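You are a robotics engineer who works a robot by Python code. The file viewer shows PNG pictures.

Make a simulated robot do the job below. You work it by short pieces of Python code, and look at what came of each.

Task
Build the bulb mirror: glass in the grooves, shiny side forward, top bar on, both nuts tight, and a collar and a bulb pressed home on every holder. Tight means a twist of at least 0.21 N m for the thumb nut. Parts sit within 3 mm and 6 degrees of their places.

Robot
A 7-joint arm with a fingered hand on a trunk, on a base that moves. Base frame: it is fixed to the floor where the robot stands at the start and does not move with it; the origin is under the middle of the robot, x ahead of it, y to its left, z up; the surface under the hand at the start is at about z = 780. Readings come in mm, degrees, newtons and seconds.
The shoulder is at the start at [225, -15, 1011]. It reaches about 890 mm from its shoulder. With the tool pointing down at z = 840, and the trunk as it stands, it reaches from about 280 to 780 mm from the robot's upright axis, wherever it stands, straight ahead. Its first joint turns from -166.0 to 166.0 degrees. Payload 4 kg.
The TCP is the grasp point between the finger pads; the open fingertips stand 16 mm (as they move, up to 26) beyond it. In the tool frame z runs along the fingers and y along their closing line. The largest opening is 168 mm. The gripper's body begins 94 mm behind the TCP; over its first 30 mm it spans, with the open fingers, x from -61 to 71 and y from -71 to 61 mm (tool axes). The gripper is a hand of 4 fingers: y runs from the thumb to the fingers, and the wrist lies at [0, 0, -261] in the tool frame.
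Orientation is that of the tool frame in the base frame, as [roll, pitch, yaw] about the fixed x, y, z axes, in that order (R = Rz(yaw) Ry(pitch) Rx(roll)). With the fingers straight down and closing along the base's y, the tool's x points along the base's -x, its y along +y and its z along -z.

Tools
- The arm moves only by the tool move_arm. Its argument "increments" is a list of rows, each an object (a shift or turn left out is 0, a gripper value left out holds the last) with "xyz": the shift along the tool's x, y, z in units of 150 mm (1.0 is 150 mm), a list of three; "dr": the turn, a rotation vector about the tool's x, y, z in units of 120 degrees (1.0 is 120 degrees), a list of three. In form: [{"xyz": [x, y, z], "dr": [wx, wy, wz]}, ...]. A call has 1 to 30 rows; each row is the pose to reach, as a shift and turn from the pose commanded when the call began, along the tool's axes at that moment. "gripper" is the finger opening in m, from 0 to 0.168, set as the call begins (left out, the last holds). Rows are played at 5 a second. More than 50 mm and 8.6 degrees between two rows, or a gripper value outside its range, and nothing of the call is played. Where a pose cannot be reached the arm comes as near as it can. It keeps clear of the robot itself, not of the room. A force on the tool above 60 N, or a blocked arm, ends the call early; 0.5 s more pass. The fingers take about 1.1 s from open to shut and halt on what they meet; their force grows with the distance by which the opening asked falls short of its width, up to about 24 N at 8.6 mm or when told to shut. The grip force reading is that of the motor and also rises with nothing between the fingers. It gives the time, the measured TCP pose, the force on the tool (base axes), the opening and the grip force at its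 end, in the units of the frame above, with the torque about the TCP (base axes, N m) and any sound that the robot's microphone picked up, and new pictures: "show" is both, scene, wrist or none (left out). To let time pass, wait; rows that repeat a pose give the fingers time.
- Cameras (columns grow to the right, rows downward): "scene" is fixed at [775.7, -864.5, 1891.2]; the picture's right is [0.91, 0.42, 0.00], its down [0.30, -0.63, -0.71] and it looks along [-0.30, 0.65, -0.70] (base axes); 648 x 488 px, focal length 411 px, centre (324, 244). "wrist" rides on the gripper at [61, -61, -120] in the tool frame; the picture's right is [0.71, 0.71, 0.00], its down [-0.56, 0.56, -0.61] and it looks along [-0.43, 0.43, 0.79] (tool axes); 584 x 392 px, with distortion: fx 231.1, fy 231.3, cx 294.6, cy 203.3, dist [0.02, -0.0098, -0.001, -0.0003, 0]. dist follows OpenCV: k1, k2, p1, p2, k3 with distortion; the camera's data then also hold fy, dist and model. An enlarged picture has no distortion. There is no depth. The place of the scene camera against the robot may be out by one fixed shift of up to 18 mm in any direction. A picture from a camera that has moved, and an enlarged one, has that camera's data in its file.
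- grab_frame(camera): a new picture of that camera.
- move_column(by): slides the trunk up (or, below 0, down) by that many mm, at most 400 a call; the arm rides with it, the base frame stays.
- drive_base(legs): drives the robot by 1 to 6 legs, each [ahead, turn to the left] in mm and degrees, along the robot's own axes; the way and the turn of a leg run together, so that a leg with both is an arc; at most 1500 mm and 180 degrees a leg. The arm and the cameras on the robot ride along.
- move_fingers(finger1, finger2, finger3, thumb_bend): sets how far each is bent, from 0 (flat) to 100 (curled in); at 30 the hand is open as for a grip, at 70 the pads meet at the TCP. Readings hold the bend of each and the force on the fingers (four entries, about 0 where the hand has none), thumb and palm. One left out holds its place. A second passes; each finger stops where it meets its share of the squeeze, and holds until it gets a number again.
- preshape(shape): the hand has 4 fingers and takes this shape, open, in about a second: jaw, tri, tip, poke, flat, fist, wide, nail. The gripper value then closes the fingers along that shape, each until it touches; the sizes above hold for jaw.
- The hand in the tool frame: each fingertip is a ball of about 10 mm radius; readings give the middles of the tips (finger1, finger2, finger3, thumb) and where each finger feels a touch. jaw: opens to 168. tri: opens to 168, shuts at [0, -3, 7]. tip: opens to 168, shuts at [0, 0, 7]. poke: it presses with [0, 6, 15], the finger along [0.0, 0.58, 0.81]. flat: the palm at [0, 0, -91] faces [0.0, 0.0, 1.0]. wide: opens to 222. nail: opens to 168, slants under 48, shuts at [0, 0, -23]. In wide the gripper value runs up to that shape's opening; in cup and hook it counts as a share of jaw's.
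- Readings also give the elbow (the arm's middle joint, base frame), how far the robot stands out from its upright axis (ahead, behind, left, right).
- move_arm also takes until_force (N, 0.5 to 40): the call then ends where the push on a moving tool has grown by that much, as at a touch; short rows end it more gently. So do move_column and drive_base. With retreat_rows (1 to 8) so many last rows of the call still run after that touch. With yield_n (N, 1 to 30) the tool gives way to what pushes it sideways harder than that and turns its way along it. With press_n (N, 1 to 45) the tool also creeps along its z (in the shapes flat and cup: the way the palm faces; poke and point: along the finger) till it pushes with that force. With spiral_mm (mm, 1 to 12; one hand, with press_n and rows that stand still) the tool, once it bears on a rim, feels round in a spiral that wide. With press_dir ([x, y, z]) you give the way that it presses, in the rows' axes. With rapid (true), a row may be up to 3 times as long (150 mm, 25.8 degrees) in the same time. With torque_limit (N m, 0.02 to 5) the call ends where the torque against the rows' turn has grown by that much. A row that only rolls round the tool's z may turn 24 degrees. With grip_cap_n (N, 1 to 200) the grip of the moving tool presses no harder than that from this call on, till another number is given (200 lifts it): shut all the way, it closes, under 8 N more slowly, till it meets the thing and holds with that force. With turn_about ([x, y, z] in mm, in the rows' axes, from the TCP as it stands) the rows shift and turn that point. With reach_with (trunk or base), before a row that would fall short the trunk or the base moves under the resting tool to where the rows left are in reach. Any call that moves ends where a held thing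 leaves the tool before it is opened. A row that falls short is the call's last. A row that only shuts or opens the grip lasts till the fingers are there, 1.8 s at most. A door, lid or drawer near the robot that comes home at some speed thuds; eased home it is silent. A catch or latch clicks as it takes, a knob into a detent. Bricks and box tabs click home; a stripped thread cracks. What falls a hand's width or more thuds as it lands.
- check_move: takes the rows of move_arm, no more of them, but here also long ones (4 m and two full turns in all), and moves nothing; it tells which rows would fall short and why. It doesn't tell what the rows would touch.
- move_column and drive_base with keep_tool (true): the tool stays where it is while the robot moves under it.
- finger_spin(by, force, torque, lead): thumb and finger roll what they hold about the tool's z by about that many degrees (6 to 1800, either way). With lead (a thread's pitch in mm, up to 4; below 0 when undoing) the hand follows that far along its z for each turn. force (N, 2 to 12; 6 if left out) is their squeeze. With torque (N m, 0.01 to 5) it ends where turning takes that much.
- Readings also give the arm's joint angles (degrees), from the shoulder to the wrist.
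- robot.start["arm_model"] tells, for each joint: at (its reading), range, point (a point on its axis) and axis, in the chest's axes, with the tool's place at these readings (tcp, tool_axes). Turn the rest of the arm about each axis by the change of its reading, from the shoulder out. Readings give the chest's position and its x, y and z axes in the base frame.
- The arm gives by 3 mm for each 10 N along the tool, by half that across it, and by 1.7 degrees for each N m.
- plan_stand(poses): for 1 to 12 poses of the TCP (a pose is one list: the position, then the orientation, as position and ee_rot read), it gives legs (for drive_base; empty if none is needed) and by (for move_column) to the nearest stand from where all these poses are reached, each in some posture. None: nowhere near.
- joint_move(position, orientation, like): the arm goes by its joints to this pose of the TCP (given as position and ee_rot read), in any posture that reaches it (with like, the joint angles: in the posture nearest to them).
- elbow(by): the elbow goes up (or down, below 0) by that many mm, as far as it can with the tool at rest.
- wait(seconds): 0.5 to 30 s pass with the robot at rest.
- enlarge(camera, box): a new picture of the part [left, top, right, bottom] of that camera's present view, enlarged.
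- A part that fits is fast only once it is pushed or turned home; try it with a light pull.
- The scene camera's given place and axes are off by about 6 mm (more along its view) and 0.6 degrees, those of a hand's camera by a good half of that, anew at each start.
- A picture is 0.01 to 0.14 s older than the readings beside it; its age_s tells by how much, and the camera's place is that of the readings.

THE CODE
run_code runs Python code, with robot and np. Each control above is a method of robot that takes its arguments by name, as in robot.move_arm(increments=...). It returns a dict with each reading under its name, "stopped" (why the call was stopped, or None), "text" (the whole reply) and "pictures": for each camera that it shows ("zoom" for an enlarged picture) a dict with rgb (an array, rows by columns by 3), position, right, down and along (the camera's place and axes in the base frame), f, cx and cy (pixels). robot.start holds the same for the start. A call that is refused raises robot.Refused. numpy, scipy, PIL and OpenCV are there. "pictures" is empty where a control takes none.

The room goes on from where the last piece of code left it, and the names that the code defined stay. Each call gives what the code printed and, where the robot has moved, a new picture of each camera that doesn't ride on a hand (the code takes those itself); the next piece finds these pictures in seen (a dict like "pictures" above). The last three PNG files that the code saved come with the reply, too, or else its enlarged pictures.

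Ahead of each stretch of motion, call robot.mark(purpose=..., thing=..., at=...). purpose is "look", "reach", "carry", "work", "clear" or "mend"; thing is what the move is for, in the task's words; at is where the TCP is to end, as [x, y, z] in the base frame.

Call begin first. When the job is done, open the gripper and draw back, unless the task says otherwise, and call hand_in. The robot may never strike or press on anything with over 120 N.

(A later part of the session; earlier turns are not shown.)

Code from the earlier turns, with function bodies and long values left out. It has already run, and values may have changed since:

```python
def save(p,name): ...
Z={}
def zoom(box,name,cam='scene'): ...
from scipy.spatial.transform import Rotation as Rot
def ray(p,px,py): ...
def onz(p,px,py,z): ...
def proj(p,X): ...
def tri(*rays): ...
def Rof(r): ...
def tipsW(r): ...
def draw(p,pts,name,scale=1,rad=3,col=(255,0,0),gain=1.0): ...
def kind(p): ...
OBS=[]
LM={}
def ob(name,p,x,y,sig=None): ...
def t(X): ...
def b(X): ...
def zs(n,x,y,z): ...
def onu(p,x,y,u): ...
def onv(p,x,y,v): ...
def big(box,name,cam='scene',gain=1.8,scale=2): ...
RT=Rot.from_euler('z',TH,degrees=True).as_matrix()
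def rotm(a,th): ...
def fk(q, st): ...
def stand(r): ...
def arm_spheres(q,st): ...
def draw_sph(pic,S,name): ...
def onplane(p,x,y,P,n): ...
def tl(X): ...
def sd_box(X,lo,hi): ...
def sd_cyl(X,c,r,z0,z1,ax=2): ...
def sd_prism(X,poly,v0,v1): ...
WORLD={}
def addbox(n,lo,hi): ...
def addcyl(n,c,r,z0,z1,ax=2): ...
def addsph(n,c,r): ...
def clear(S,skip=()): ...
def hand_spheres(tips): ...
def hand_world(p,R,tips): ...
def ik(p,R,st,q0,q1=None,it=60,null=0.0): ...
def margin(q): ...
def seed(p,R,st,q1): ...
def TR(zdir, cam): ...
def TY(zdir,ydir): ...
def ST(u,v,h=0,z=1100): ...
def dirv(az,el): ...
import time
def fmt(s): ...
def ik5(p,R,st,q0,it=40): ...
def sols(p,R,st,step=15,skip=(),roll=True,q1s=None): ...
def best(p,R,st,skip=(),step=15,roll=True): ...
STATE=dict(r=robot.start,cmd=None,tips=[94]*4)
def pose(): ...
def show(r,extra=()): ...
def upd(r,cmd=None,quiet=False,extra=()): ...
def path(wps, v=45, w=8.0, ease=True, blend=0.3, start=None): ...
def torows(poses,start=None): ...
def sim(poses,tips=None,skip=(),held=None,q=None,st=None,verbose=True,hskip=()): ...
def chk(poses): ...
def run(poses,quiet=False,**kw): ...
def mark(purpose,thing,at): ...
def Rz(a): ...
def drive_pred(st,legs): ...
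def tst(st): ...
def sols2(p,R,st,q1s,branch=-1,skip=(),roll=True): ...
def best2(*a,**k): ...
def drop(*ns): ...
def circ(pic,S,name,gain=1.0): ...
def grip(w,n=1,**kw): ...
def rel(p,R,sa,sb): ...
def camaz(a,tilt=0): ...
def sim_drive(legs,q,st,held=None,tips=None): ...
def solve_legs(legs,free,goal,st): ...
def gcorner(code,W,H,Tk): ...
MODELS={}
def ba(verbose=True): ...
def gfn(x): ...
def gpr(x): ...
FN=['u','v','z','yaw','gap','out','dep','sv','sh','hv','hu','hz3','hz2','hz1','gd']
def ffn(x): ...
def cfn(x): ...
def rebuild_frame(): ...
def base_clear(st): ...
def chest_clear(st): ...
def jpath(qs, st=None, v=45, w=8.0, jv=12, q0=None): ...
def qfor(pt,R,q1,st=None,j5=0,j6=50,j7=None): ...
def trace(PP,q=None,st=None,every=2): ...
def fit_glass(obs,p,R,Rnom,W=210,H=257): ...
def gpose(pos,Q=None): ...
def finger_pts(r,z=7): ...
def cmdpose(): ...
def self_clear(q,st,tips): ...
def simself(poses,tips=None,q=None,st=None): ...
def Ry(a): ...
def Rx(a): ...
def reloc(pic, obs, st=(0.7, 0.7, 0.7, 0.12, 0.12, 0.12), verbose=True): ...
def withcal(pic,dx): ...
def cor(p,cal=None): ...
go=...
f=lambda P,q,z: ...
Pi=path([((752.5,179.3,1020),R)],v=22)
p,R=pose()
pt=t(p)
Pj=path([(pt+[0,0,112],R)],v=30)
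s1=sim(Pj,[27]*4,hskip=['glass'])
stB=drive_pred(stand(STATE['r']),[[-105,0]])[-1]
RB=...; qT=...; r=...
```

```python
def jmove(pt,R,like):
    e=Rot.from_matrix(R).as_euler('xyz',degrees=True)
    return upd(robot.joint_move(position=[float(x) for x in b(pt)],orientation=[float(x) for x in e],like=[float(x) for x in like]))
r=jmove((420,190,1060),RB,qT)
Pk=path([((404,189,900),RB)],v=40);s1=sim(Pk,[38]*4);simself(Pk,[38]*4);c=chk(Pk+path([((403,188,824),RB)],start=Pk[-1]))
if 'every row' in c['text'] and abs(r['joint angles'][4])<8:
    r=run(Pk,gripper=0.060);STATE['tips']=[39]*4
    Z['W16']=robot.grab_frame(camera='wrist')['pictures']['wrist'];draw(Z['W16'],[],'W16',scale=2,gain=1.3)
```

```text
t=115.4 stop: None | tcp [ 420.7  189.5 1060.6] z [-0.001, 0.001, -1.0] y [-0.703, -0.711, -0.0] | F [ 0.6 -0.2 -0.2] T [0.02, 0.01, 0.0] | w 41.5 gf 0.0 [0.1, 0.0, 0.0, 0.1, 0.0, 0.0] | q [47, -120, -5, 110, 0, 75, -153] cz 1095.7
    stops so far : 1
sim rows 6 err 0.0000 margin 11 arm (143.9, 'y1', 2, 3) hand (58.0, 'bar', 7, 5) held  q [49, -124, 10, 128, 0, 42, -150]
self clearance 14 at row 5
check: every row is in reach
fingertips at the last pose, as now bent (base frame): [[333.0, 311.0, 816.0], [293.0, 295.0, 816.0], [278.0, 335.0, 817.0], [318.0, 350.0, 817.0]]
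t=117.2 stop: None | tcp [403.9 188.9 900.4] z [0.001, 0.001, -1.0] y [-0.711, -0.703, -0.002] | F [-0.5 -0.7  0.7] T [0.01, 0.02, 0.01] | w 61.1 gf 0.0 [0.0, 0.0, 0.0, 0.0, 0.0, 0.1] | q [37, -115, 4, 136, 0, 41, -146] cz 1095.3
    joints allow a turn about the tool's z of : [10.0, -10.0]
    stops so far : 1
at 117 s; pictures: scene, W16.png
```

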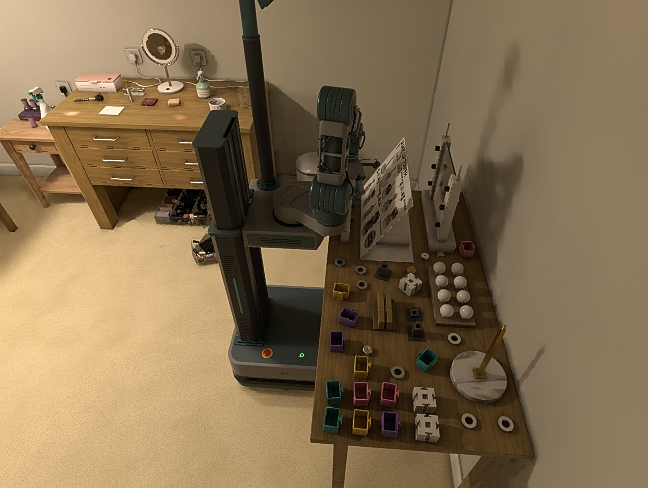

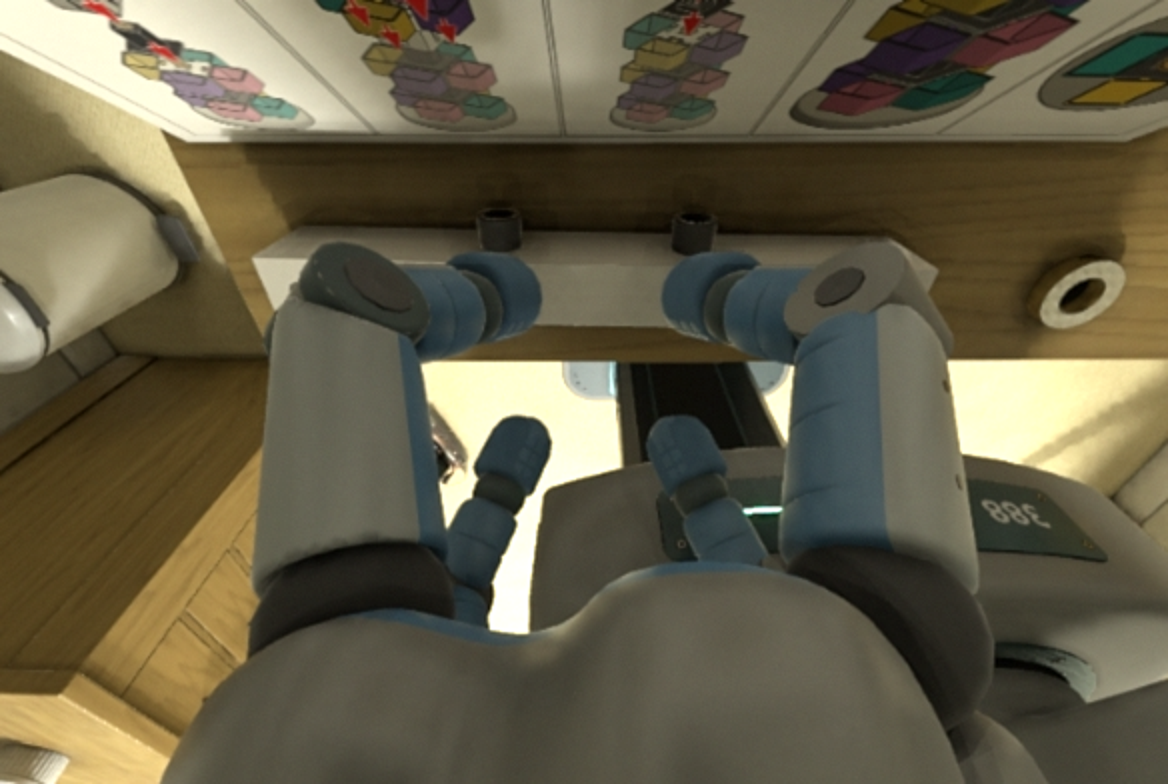

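```python
big([110,80,480,200],'W16a','wrist',gain=1.6)
X,e=tri(ray(cor(Z['W16']),126.2,128.3),ray(cor(Z['a3']),224,63));print('far top corner',t(X),e)
X,e=tri(ray(cor(Z['W16']),468.8,134.7),ray(cor(Z['b2']),243,76));print('near top corner',t(X),e)
for z_ in (823,826):
    a=zs('W16',126.2,128.3,z_);c_=zs('W16',468.8,134.7,z_);print(z_,a,c_,np.linalg.norm(a-c_),np.degrees(np.arctan2(a[0]-c_[0],a[1]-c_[1])),'rear edge',zs('W16',300,162.5,z_),'bottom corner',onu(Z['W16'],150,113,a[0]))
print('holes',zs('b2',211,51,825),zs('a3',201,75,825))
```

```text
far top corner [423.1 336.2 827.8] [0.3, 0.3]
near top corner [414.2  41.  824.1] [0.2, 0.2]
823 [421.6 339.5 823. ] [414.   40.1 823. ] 299.4147141714545 1.4704604120392775 rear edge [388.1 188.2 823. ] bottom corner [421.6 340.2 779.8]
826 [422.7 337.2 826. ] [415.2  42.4 826. ] 294.9064384505158 1.4704604120392748 rear edge [389.7 188.3 826. ] bottom corner [422.7 338.  783.5]
holes [399.  56. 825.] [406.8 325.1 825. ]
at 117 s; pictures: W16a.png
```

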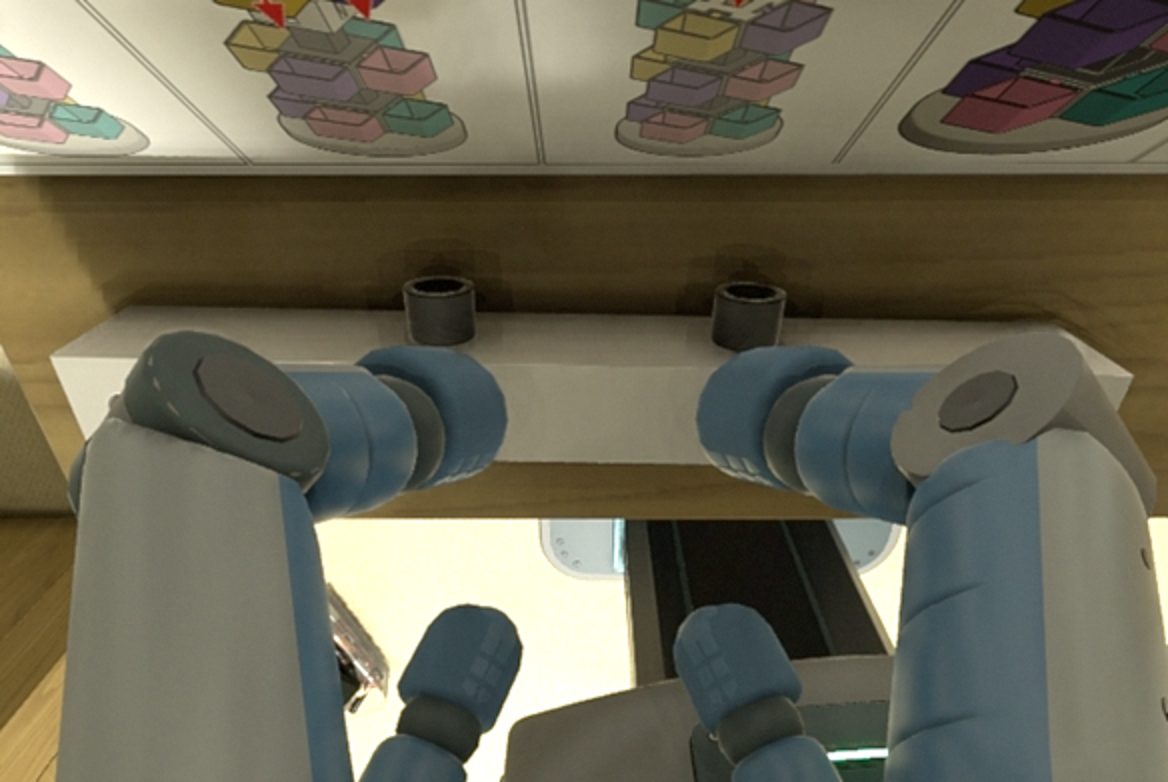

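```python
QB=RT@Rz(-1.47);RB2=RT@Rz(-1.47)@RT.T@RB
r=run(path([((403,189.8,840),RB2)],v=30),gripper=0.056)
r=run(path([((403,189.8,821.5),RB2)],v=5,ease=False),until_force=3);print(r.get('touch'),r['fingertips'])
big([110,80,480,260],'W17a','wrist',gain=1.6)
```

```text
t=118.4 stop: None | tcp [401.9 191.4 840. ] z [-0.004, -0.001, -1.0] y [-0.724, -0.69, 0.003] | F [-0.2  0.6 -0.2] T [0.01, 0.02, 0.02] | w 55.2 gf 0.1 [0.1, 0.0, 0.0, 0.1, 0.0, 0.0] | q [35, -114, 15, 138, 0, 27, -144] cz 1095.3
    joints allow a turn about the tool's z of : [0.0, -10.0]
    stops so far : 1
t=119.6 stop: None | tcp [404.  188.7 821. ] z [0.005, -0.003, -1.0] y [-0.723, -0.691, -0.002] | F [1.7 0.1 0.4] T [-0.02, -0.01, 0.0] | w 55.2 gf 0.0 [0.0, 0.0, 0.0, 0.1, 0.0, 0.0] | q [35, -114, 19, 139, 0, 23, -144] cz 1095.3
    joints allow a turn about the tool's z of : [0.0, -10.0]
    stops so far : 1
None [[37.1, -0.3, 8.3], [-0.4, 36.4, 6.1], [-36.9, 0.8, 7.0], [-0.5, -38.0, 6.7]]
at 120 s; pictures: scene, W17a.png
```

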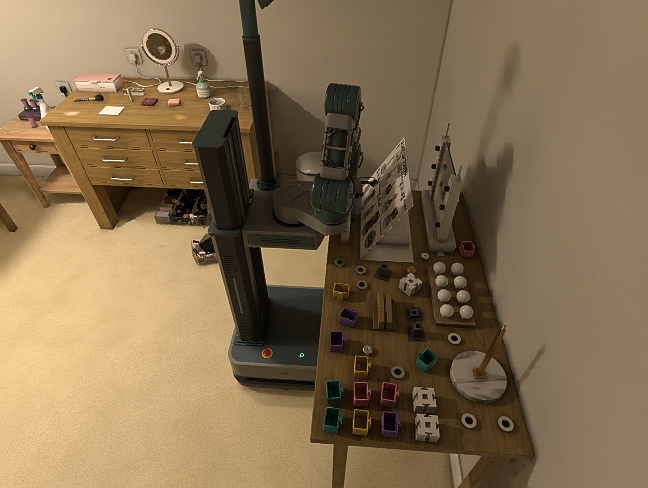

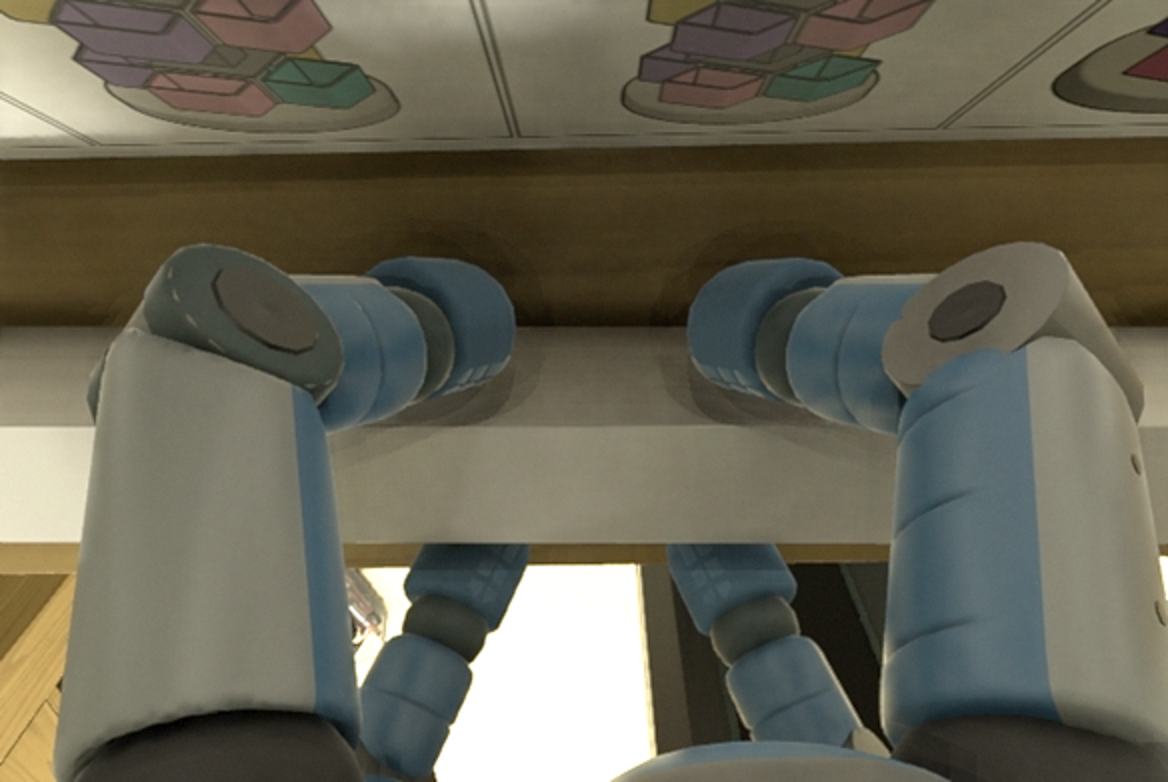

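```python
r=grip(0.0,n=3);STATE['tips']=[29]*4;print(r.get('touch'))
mark('carry','top bar',(753.5,179.5,1120))
pB,RBm=pose()
bo=RBm.T@(b([403,189.8,780.5])-pB);bQ=RBm.T@QB@Rz(180)   # bar frame: origin bottom middle, holders toward -x
BL=np.array([np.r_[bo+bQ@[x_,y_,z_],3] for x_ in (-15,15) for y_ in np.linspace(-150,150,11) for z_ in (0,43)]+[np.r_[bo+bQ@[-24,y_,21.5],11] for y_ in (-42,42)])
WORLD.pop('bar')
Pl=path([(t(pB)+[0,0,40],RBm),((412,190,950),RB2),((430,190,1095),RB2)],v=40)
s1=sim(Pl,held=BL,hskip=['table']);simself(Pl)
r=run(Pl)
stN=stand(r);q0=np.array(r['joint angles']);RBp=TR((0,0,-1),(-1,0,0))
def jsim(qT,tips=None,held=None,n=13,q0=None,st=None,skip=(),verbose=True):
    q0=np.array(STATE['r']['joint angles'] if q0 is None else q0,float);st=stand(STATE['r']) if st is None else st;w=[(1e9,),(1e9,),(1e9,),1e9]
    for s_ in np.linspace(0,1,n):
        q=q0+(qT-q0)*s_;S,p_,R_=arm_spheres(q,st);tp=tips or STATE['tips']
        w[0]=min(w[0],clear(S,skip)[0]+(round(s_,2),));w[1]=min(w[1],clear(hand_world(p_,R_,tp),skip)[0]+(round(s_,2),));w[3]=min(w[3],self_clear(q,st,tp))
        if held is not None:
            H=np.array(held).copy();H[:,:3]=H[:,:3]@R_.T+p_;w[2]=min(w[2],clear(H,skip)[0]+(round(s_,2),))
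            w[3]=min(w[3],round((np.linalg.norm(H[:,None,:3]-S[None,:12,:3],axis=2)-H[:,None,3]-S[None,:12,3]).min()))
    if verbose: print('jsim arm',w[0],'hand',w[1],'held',w[2],'self',w[3])
    return w
for tgt in ((720,180,1192),(753,180,1192)):
    for q1 in (-20,-10,0):
        qT=qfor(tgt,RBp,q1,j6=105);print(tgt,qT);jsim(qT,held=BL)
```

```text
t=121.0 stop: None | tcp [403.9 188.4 820.6] z [0.005, -0.003, -1.0] y [-0.723, -0.691, -0.002] | F [-0.3 -0.2 -0.1] T [0.0, 0.0, -0.03] | w 44.6 gf 24.6 [19.8, 20.8, 23.0, 0.0, 23.9, 0.1] | q [35, -114, 19, 139, 0, 22, -144] cz 1095.2
    mean force : [-0.25, -0.07, 0.01]
    touch : [[24.4, 3.5, 5.9], [3.7, 27.6, 7.0], [-26.4, -4.3, 6.6], [-4.3, -23.7, 6.5]]
    joints allow a turn about the tool's z of : [0.0, -10.0]
    stops so far : 1
    fingertips [[28.9, 0.2, 6.3], [0.0, 30.4, 5.7], [-31.3, 0.0, 5.8], [0.0, -28.7, 4.4]]
[[24.4, 3.5, 5.9], [3.7, 27.6, 7.0], [-26.4, -4.3, 6.6], [-4.3, -23.7, 6.5]]
sim rows 9 err 0.0000 margin 8 arm (131.8, 'card', 2, 8) hand (38.0, 'card', 43, 0) held (29.4, 'card', 44, 0) q [33, -107, -13, 111, 0, 82, -149]
self clearance 15 at row 0
t=123.3 stop: None | tcp [ 430.   188.8 1095.1] z [-0.002, 0.005, -1.0] y [-0.73, -0.683, -0.002] | F [-0.2 -0.8 -1.6] T [0.02, 0.0, -0.02] | w 44.6 gf 23.7 [21.2, 22.2, 23.1, 0.0, 23.9, 0.0] | q [33, -107, -13, 111, -1, 82, -148] cz 1095.1
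    touch : [[23.9, 4.4, 6.1], [4.0, 26.9, 6.7], [-27.0, -3.8, 5.7], [-4.2, -23.7, 6.4]]
    joints allow a turn about the tool's z of : [330.0, -20.0]
    stops so far : 1
(720, 180, 1192) [-20.    4.3  12.6  62.2  -0.  105.1 -29.3]
jsim arm (108.5, 'card', 2, np.float64(0.58)) hand (79.0, 'card', 37, np.float64(0.33)) held (11.6, 'studR', 22, np.float64(0.92)) self 49
(720, 180, 1192) [-10.  -10.3  13.   61.7  -0.  105.3 -24.8]
jsim arm (108.4, 'card', 2, np.float64(0.75)) hand (82.4, 'card', 37, np.float64(0.33)) held (9.2, 'studR', 22, np.float64(0.92)) self 49
(720, 180, 1192) [  0.  -24.6  15.5  58.3  -0.  106.2 -20.4]
jsim arm (108.4, 'card', 2, np.float64(1.0)) hand (86.8, 'card', 37, np.float64(0.33)) held (8.4, 'studR', 22, np.float64(0.92)) self 49
(753, 180, 1192) [-20.    5.6  22.4  48.3  -0.  109.3 -30.7]
jsim arm (100.3, 'wall', 19, np.float64(1.0)) hand (73.8, 'studL', 16, np.float64(0.75)) held (12.8, 'studR', 0, np.float64(0.92)) self 49
(753, 180, 1192) [-10.   -8.6  22.6  47.9  -0.  109.5 -26.4]
jsim arm (99.2, 'wall', 19, np.float64(1.0)) hand (78.6, 'studL', 16, np.float64(0.83)) held (10.5, 'studR', 0, np.float64(0.92)) self 49
(753, 180, 1192) [  0.  -22.6  25.6  43.3  -0.  111.1 -22.4]
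jsim arm (98.2, 'wall', 19, np.float64(1.0)) hand (81.6, 'studL', 16, np.float64(0.83)) held (10.1, 'studR', 0, np.float64(0.92)) self 49
at 123 s; pictures: scene
```

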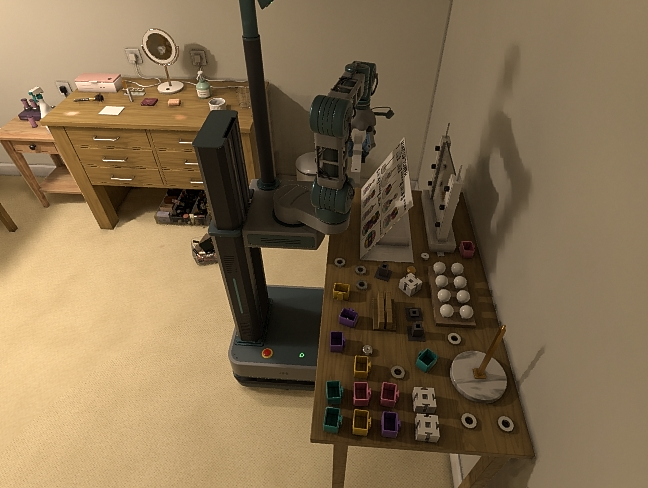

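```python
tgt=(705,180,1202);qT=qfor(tgt,RBp,-16,j6=105);print(qT);w=jsim(qT,held=BL,n=25)
if w[2][0]>15:
    r=jmove(tgt,RBp,qT);print(r['fingertips'])
    Z['W18']=robot.grab_frame(camera='wrist')['pictures']['wrist'];draw(Z['W18'],[],'W18',scale=2,gain=1.2)
    big([412,92,482,192],'s18',gain=1.5)
```

```text
[-16.   -2.3   9.9  63.7  -0.  106.4 -26.8]
jsim arm (108.4, 'card', 2, np.float64(0.67)) hand (83.6, 'card', 37, np.float64(0.33)) held (16.5, 'studR', 22, np.float64(0.92)) self 49
t=126.8 stop: None | tcp [ 704.3  180.1 1202.2] z [0.005, -0.002, -1.0] y [0.708, 0.706, 0.002] | F [-0.   0.2 -1.4] T [-0.01, 0.03, 0.04] | w 43.9 gf 23.6 [24.3, 24.7, 25.5, 0.0, 26.0, 0.1] | q [-15, -4, 10, 64, 0, 106, -26] cz 1095.4
    touch : [[24.3, 4.1, 4.6], [3.5, 27.0, 5.6], [-27.1, -4.1, 6.0], [-4.5, -23.6, 5.6]]
    stops so far : 1
[[29.0, -0.2, 5.0], [0.0, 30.4, 5.7], [-31.3, 0.0, 5.8], [0.4, -29.1, 5.6]]
at 127 s; pictures: scene, W18.png, s18.png
```

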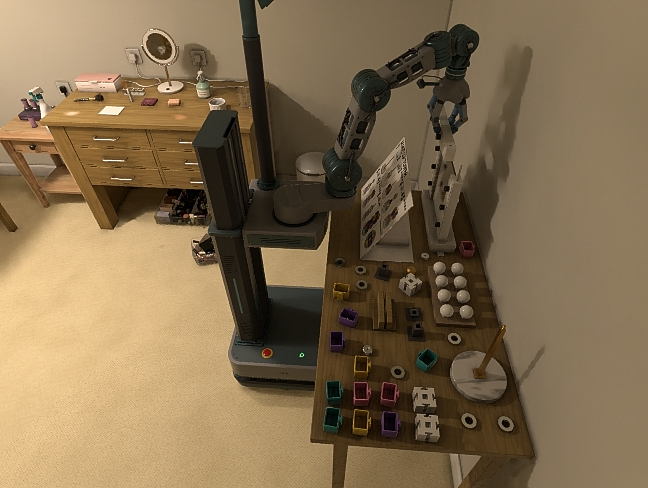

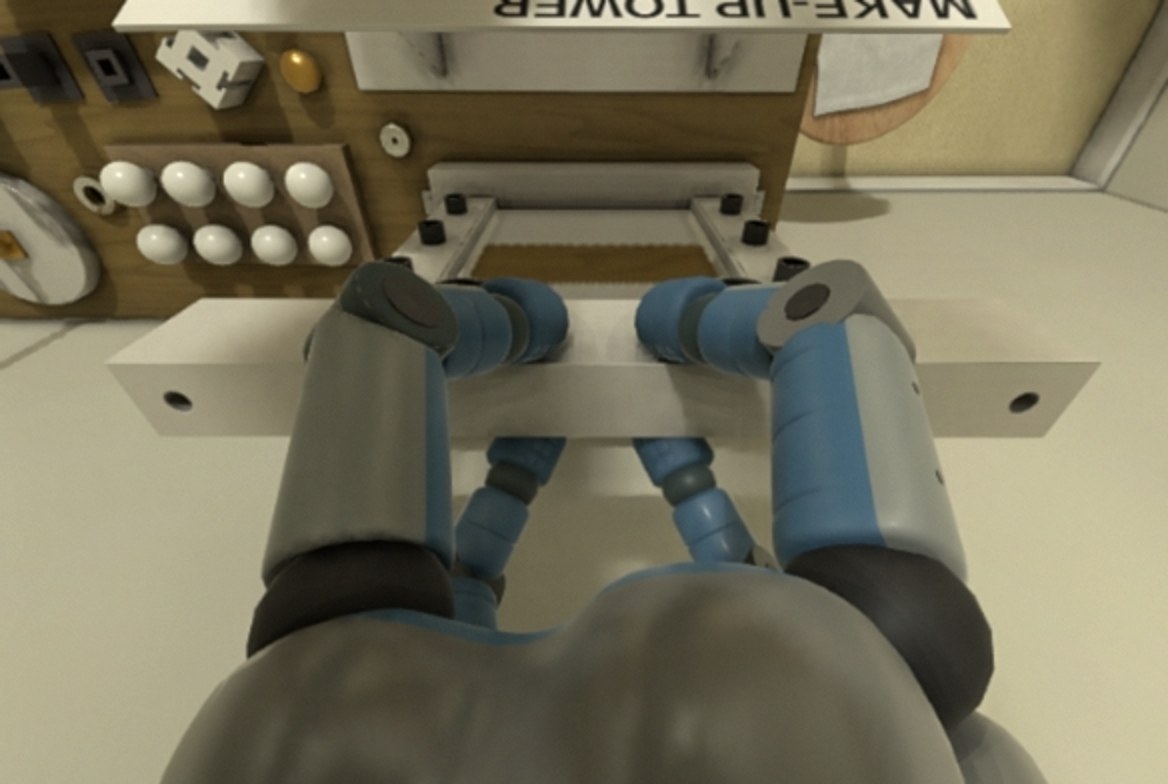

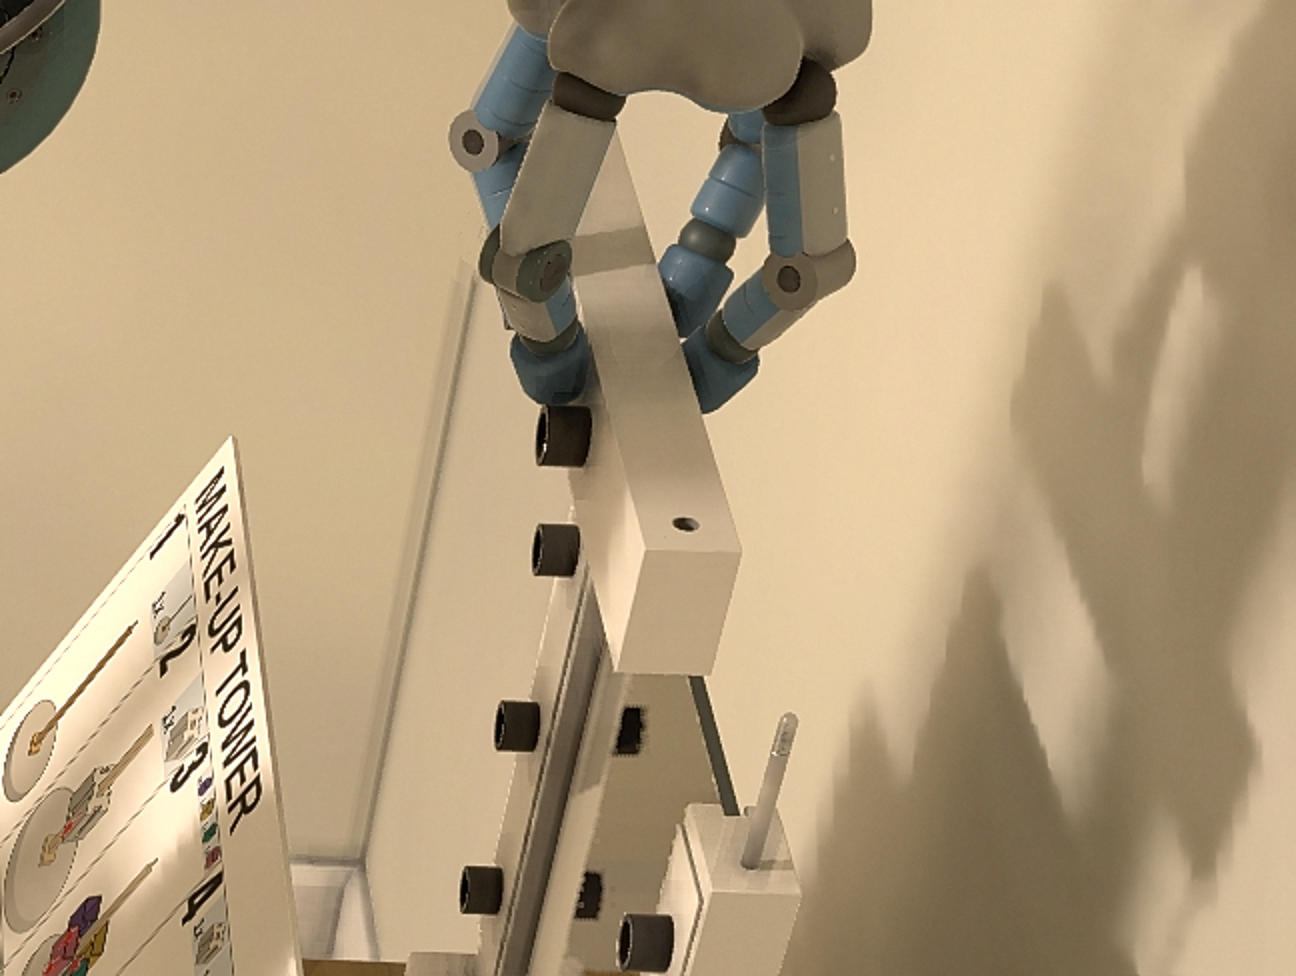

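```python
big([40,135,160,230],'W18r','wrist',gain=1.4);big([440,135,560,230],'W18l','wrist',gain=1.4);big([180,50,420,160],'W18m','wrist',gain=1.4)
```

```text
at 127 s; pictures: W18r.png, W18l.png, W18m.png
```

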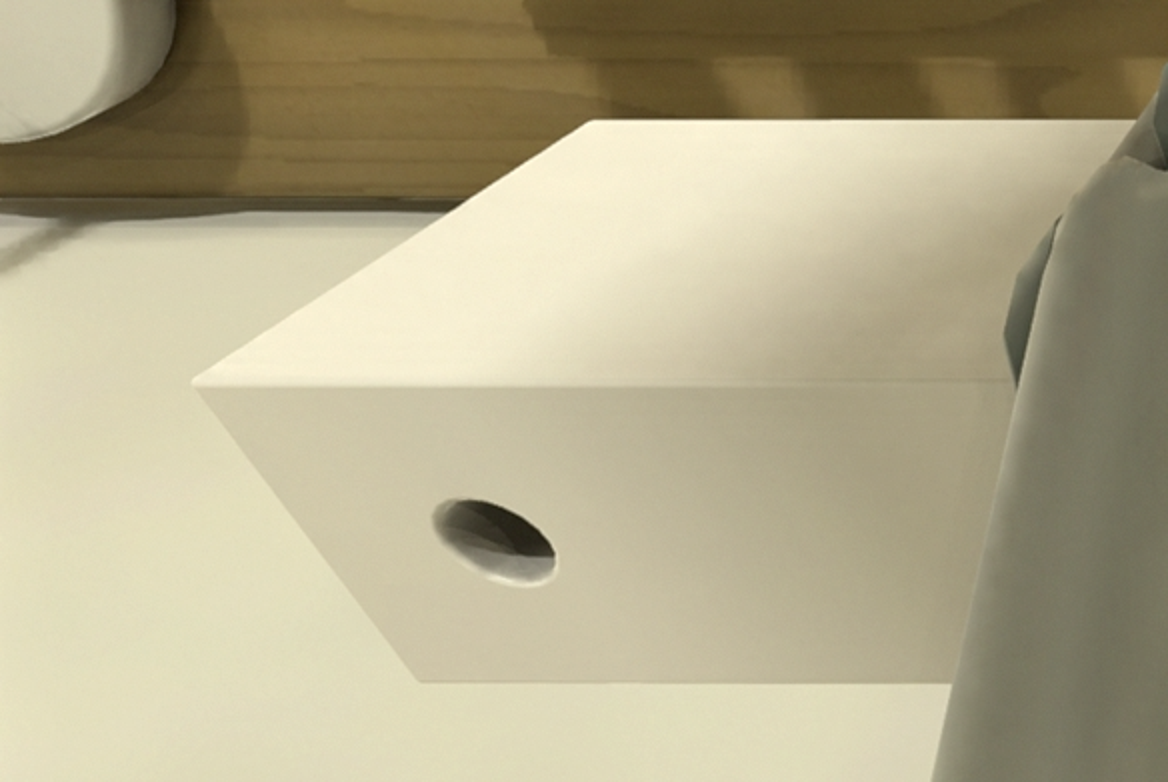

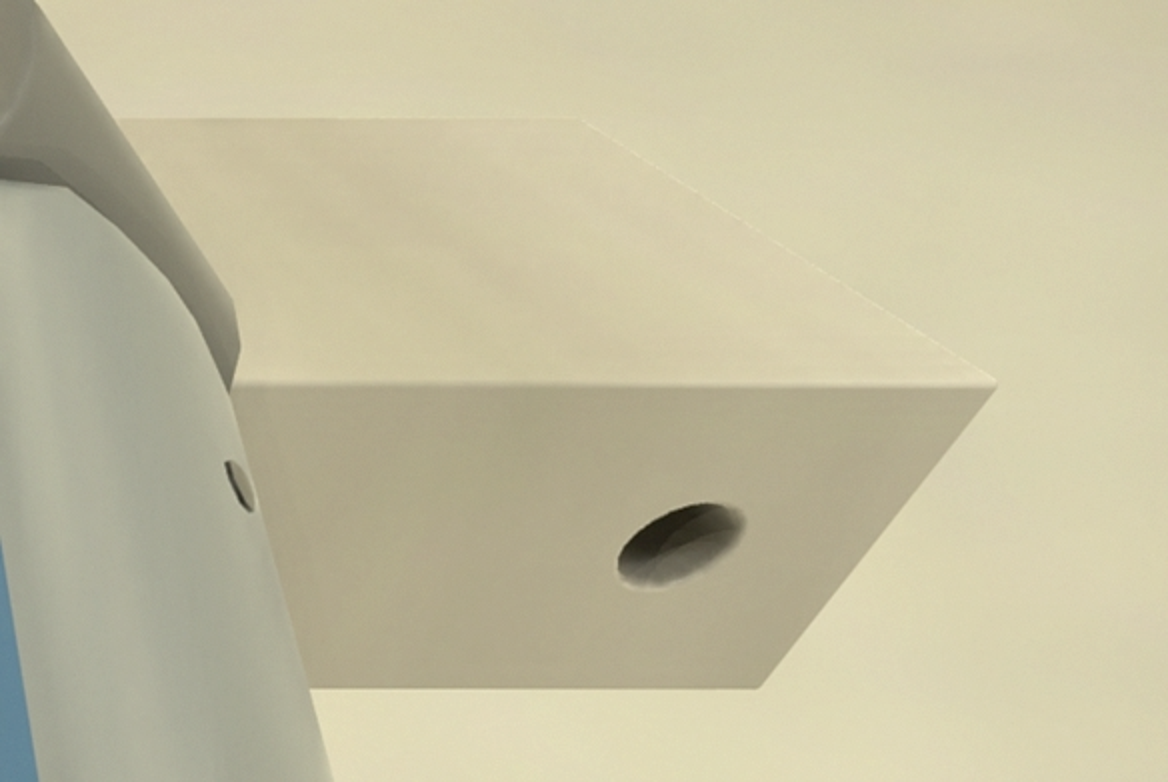

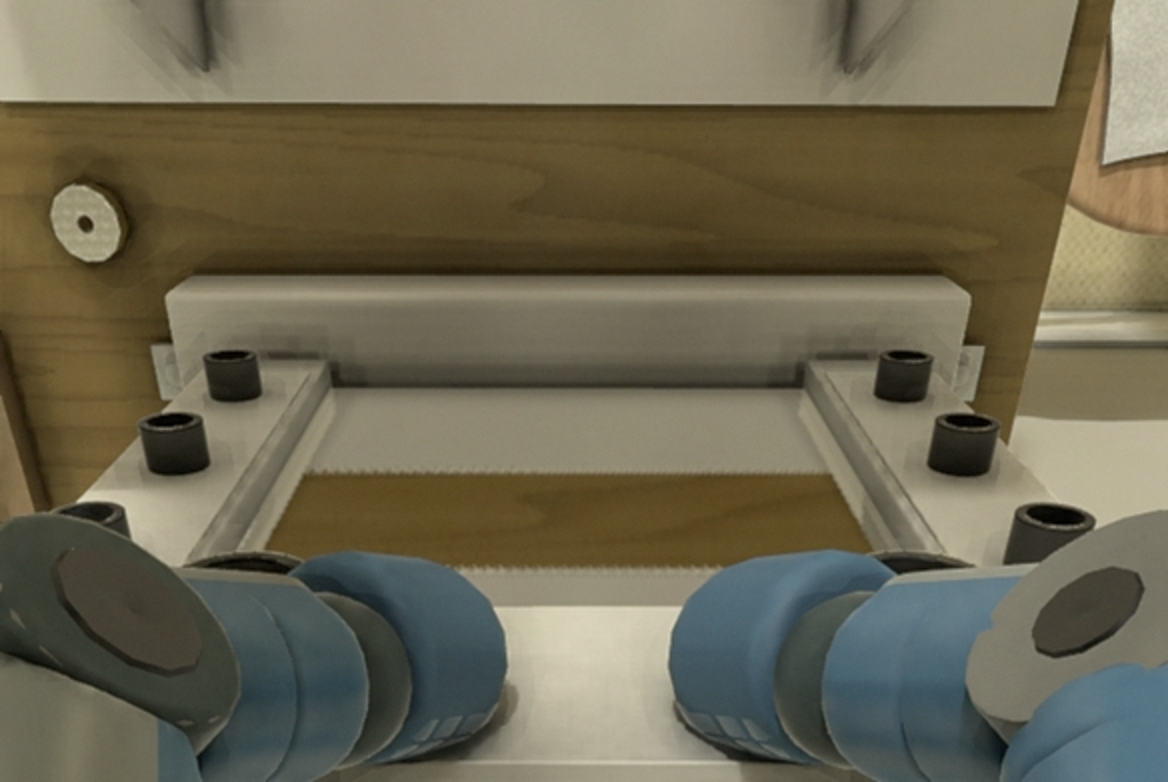

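```python
p18,R18=pose()
def barpts(x):
    L,Wd,Hh,hs=x[:4];o={}
    for s_,sg in (('L',1),('R',-1)):
        for a,ua in (('f',-1),('r',1)):
            o['bT'+s_+a]=np.array([ua*Wd/2,sg*L,Hh]);o['bB'+s_+a]=np.array([ua*Wd/2,sg*L,0])
        o['bh'+s_]=np.array([0,sg*hs,Hh]);o['bb'+s_]=np.array([0,sg*hs,0])
    return o
def bfn(x):
    Q=RT@Rot.from_rotvec(x[7:10]).as_matrix();return {k:b(x[4:7])+Q@v_ for k,v_ in barpts(x).items()}
def bpr(x):
    Q=RT@Rot.from_rotvec(x[7:10]).as_matrix();c_=p18+R18@(np.array([-0.45,0.45,5.5]))
    return [(x[3]-135.8)/0.4,((c_-b(x[4:7]))@Q[:,0])/0.6]
MODELS['bar']=dict(x=np.array([150,30,43,135.8,705,180,1162,0,0,0.]),fn=bfn,prior=bpr)
for n,(zn,uv) in dict(bTRf=('W18r',(190,383)),bTRr=('W18r',(418,683)),bBRf=('W18r',(592,120)),bhR=('W18r',(494,543)),bTLf=('W18l',(999,385)),bTLr=('W18l',(759,689)),bBLf=('W18l',(582,119)),bhL=('W18l',(681,546))).items(): ob(n,Z[zn],*uv,0.3)
for n,uv in dict(bTRf=(645,549),bTRr=(742,552),bBRf=(614,673),bBRr=(711,676),bhR=(685,524)).items(): ob(n,Z['s18'],*uv,0.2)
for n,uv in dict(hR1=(230,355),hL1=(906,355),hR2=(171,420),hL2=(967,421),hL3=(1054,516),nut2p=(85,224)).items(): ob(n,Z['W18m'],*uv,0.3)
ob('nut2p',Z['s11'],874,304,0.2);ob('nut2p',Z['W10a'],588,430,0.3);ob('nut2p',Z['W13a'],199,97,0.3);ob('nut2p',Z['W14a'] if False else Z['W15a'],86,91,0.3)
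for n,uv in dict(hR3=(220,313),hL3=(932,316),hR2=(275,248),hL2=(873,253),hR1=(316,202),hL1=(831,207)).items(): ob(n,Z['W13a'],*uv,0.3)
for n,uv in dict(hR2=(53,317),hL2=(1118,310),hR1=(201,226),hL1=(966,220)).items(): ob(n,Z['W15a'],*uv,0.3)
# the parked nut lay on the tool's axis
p10=Z['W10a'];
OBS[:]=[o for o in OBS if not (o[0].startswith('t') and o[0][1] in '018' and kind(o[1])=='w')]
OBS[:]=[(o[0],o[1],o[2],o[3]*2) if (o[0][0]=='t' and o[0][1] in '018') else o for o in OBS]
t0=time.time();names=ba();print(time.time()-t0)
FP=dict(zip(FN,MODELS['frame']['x']));print({k:round(float(v_),1) for k,v_ in FP.items()});print(MODELS['collars']['x']);x=MODELS['bar']['x'];print('bar',x[:7],np.round(np.degrees(x[7:]),2))
print('glass',MODELS['glass']['x'][:2],'nut2',t(LM['nut2p']),'nut1',t(LM['nut1']),'b00',t(LM['b00']),'cbR',t(LM['cbR']))
FPT={k:t(v_) for k,v_ in ffn(MODELS['frame']['x']).items()}
```

```text
cal [-0.48, 6.34, 27.95, -0.18, -0.57, -0.18] [-2.48, -0.54, -4.46, 0.1, -0.3, -0.04] rms 0.6
 bad pRfo w [786. 135.] [-3.3 -1.5]
 bad sfL w [481. 387.] [-1.1 -3.3]
30.341007709503174
{'u': 753.1, 'v': 179.1, 'z': 1078.8, 'yaw': -0.2, 'gap': 100.7, 'out': 150.0, 'dep': 28.7, 'sv': 135.7, 'sh': 56.4, 'hv': 125.1, 'hu': 30.8, 'hz3': -40.6, 'hz2': -120.8, 'hz1': -200.5, 'gd': 8.0}
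[ 790.   383.4  -69.   457.8 -101.6  462.6 -167.5  566.3 -482.7  742.7 -362.   742.9 -609.   836.3 -610.5  847.8  322.2]
bar [ 150.4   29.6   44.7  135.8  705.4  180.  1161.2] [0.3 0.  0.1]
glass [211.3 258.6] nut2 [691.2 -20.6 792. ] nut1 [ 481.6 -418.8  793.3] b00 [ 725.  -104.8  822.6] cbR [649.2 -47.  781.5]
at 127 s; pictures: none, as the robot has not moved
```

```python
x=MODELS['bar']['x'];bo=R18.T@(b(x[4:7])-p18);bQ=R18.T@RT@Rot.from_rotvec(x[7:10]).as_matrix();BP=barpts(x)
def bpose(pos,Q): R=Q@bQ.T;return (t(b(pos)-R@bo),R)
QF=RT@Rz(FP['yaw'])
Pm=path([bpose((745,179.1,1156),QF),bpose((753.1,179.1,1144),QF)],v=15)
s1=sim(Pm);c=chk(Pm)
if 'every row' in c['text']:
    r=run(Pm)
    big([20,120,180,230],'W19r','wrist',gain=1.4);big([424,120,584,230],'W19l','wrist',gain=1.4);big([428,110,478,185],'s19',gain=1.5)
    p,R=pose();print([t(p+R@(bo+bQ@BP[k])) for k in ('bbR','bbL')],FPT['stR'],FPT['stL'])
```

```text
sim rows 6 err 0.0000 margin 7 arm (101.7, 'wall', 19, 5) hand (91.2, 'glass', 17, 5) held  q [-14, -3, 20, 53, -2, 107, -26]
check: every row is in reach
fingertips at the last pose, as now bent (base frame): [[608.0, 454.0, 1179.0], [647.0, 471.0, 1179.0], [663.0, 430.0, 1179.0], [623.0, 416.0, 1179.0]]
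t=128.5 stop: None | tcp [ 752.2  179.3 1184.6] z [-0.0, -0.002, -1.0] y [0.707, 0.707, -0.002] | F [-0.5 -0.4 -2.6] T [-0.02, -0.01, -0.04] | w 44.2 gf 23.6 [24.7, 25.0, 25.9, 0.1, 26.1, 0.1] | q [-14, -3, 21, 52, 0, 107, -28] cz 1095.4
    touch : [[23.5, 3.6, 5.4], [4.7, 25.8, 5.8], [-26.8, -3.9, 6.0], [-4.4, -23.6, 6.1]]
    joints allow a turn about the tool's z of : [210.0, -150.0]
    stops so far : 1
[array([ 753.6,   43.4, 1143. ]), array([ 752.8,  315. , 1144.2])] [ 752.7   43.4 1135.2] [ 753.5  314.7 1135.2]
at 128 s; pictures: scene, W19r.png, W19l.png, s19.png
```

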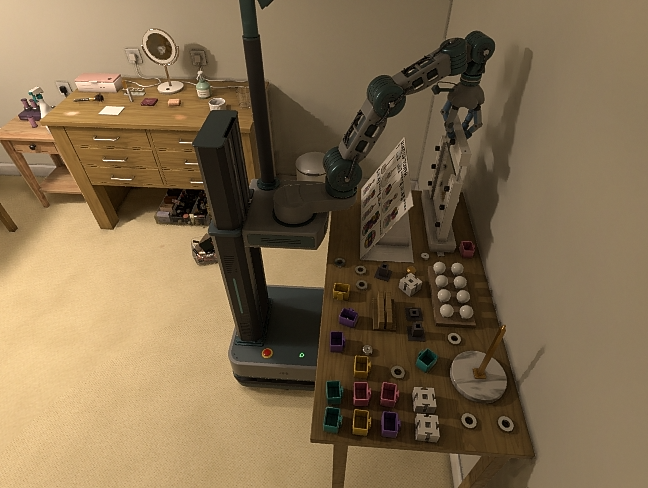

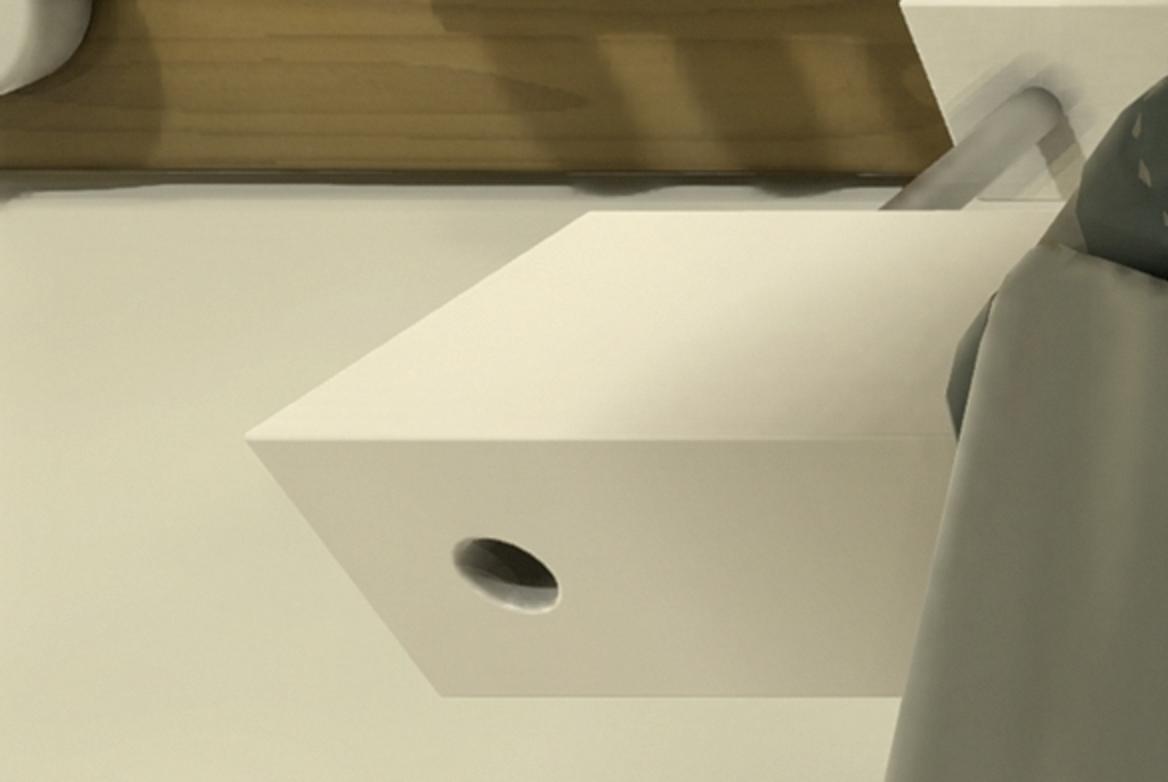

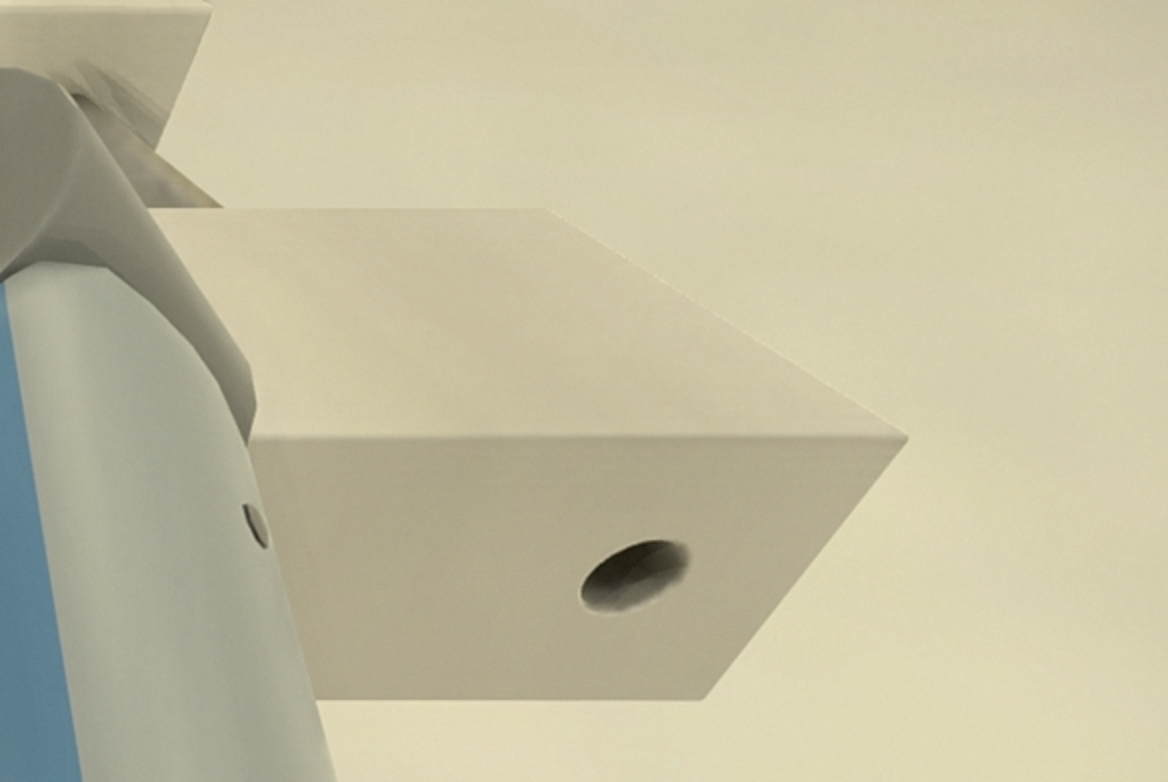

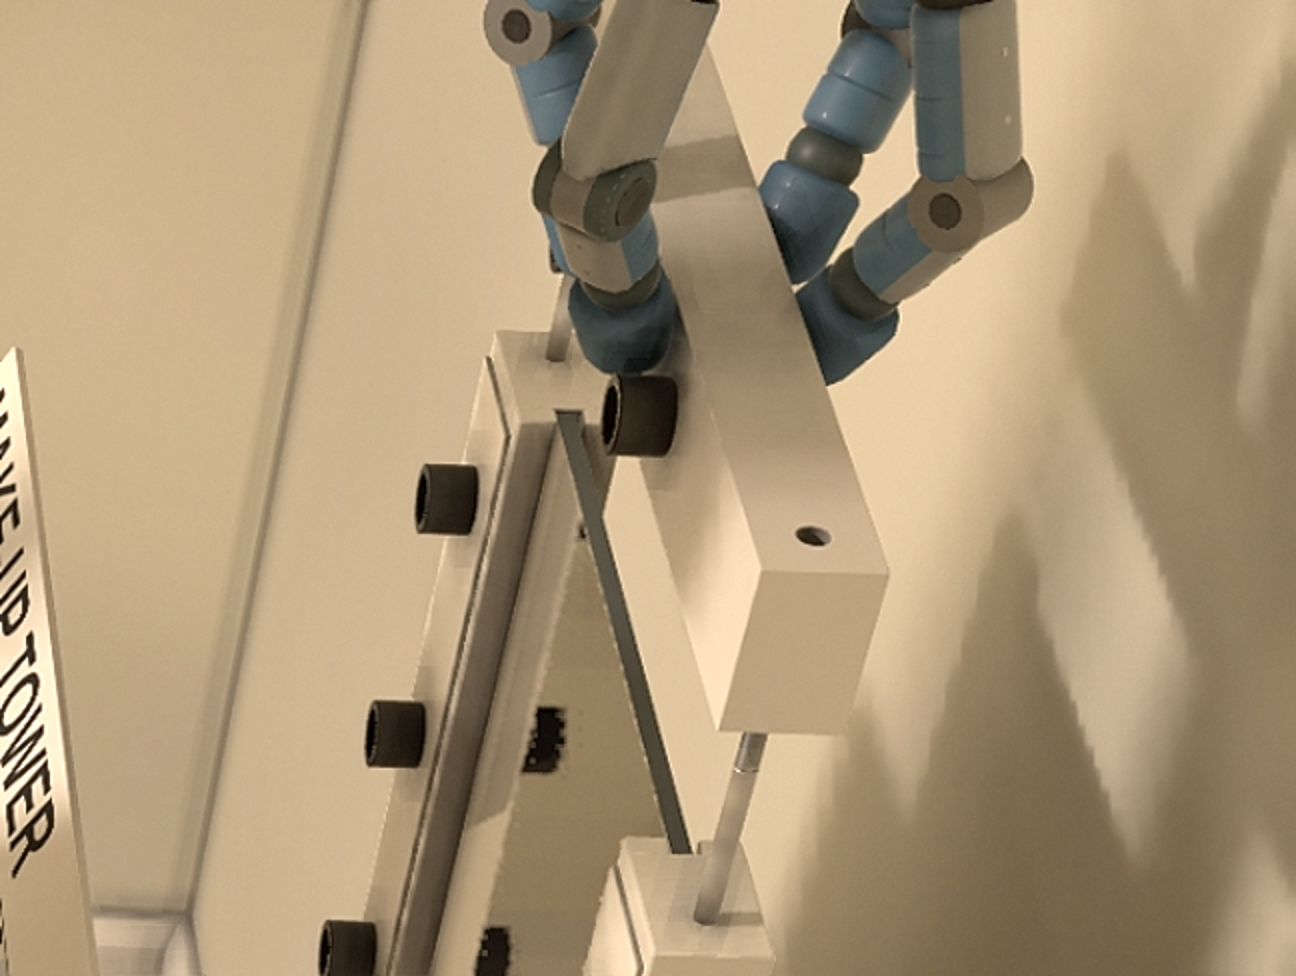

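```python
p,R=pose()
zb=1143.6
print('scene: hole R top',onv(Z['s19'],813,536,43.4),'bottom corners',onv(Z['s19'],719,731,28.8),onv(Z['s19'],841,735,28.8),'stud',onv(Z['s19'],706,918,43.4),onv(Z['s19'],745,770,43.4))
print('wrist: post corners',zs('W19r',900,3,1078.8),zs('W19l',212,6,1078.8),FPT['pRfo'],FPT['pLfo'],'stud foot R',zs('W19r',1040,105,1078.8))
print('wrist: bar bottom corners',zs('W19r',587,211,zb),zs('W19l',549,208,zb),'holes',zs('W19r',506,575,zb+44.7),zs('W19l',635,577,zb+44.7))
```

```text
scene: hole R top [ 753.4   43.4 1188.6] bottom corners [ 739.3   28.8 1143.9] [ 767.8   28.8 1143.9] stud [ 752.6   43.4 1079.8] [ 752.4   43.4 1123.5]
wrist: post corners [ 737.9   29.7 1078.8] [ 738.   329.2 1078.8] [ 738.3   29.1 1078.8] [ 739.2  329.2 1078.8] stud foot R [ 752.3   44.  1078.8]
wrist: bar bottom corners [ 738.4   29.3 1143.6] [ 737.6  330.5 1143.6] holes [ 753.1   44.  1188.3] [ 752.6  315.6 1188.3]
at 128 s; pictures: none, as the robot has not moved
```

```python
pt=t(p);R2=RT@Rz(-0.2)@RT.T@R
Pn=path([(pt+[-0.3,-0.5,-3],R2),(pt+[-0.3,-0.5,-70],R2)],v=5,ease=False)
s1=sim(Pn)
if abs(s1['q'][4])<15:
    r=run(Pn,until_force=5)
    p,R=pose();print('bar bottom',t(p+R@bo))
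    big([428,110,478,185],'s19',gain=1.5)
    Z['W20']=robot.grab_frame(camera='wrist')['pictures']['wrist'];draw(Z['W20'],[],'W20',scale=2,gain=1.2)
```

```text
sim rows 15 err 0.0002 margin 9 arm (97.1, 'wall', 19, 14) hand (23.5, 'glass', 17, 14) held  q [-10, -5, 16, 74, -16, 90, -13]
at 128 s; pictures: none, as the robot has not moved
```

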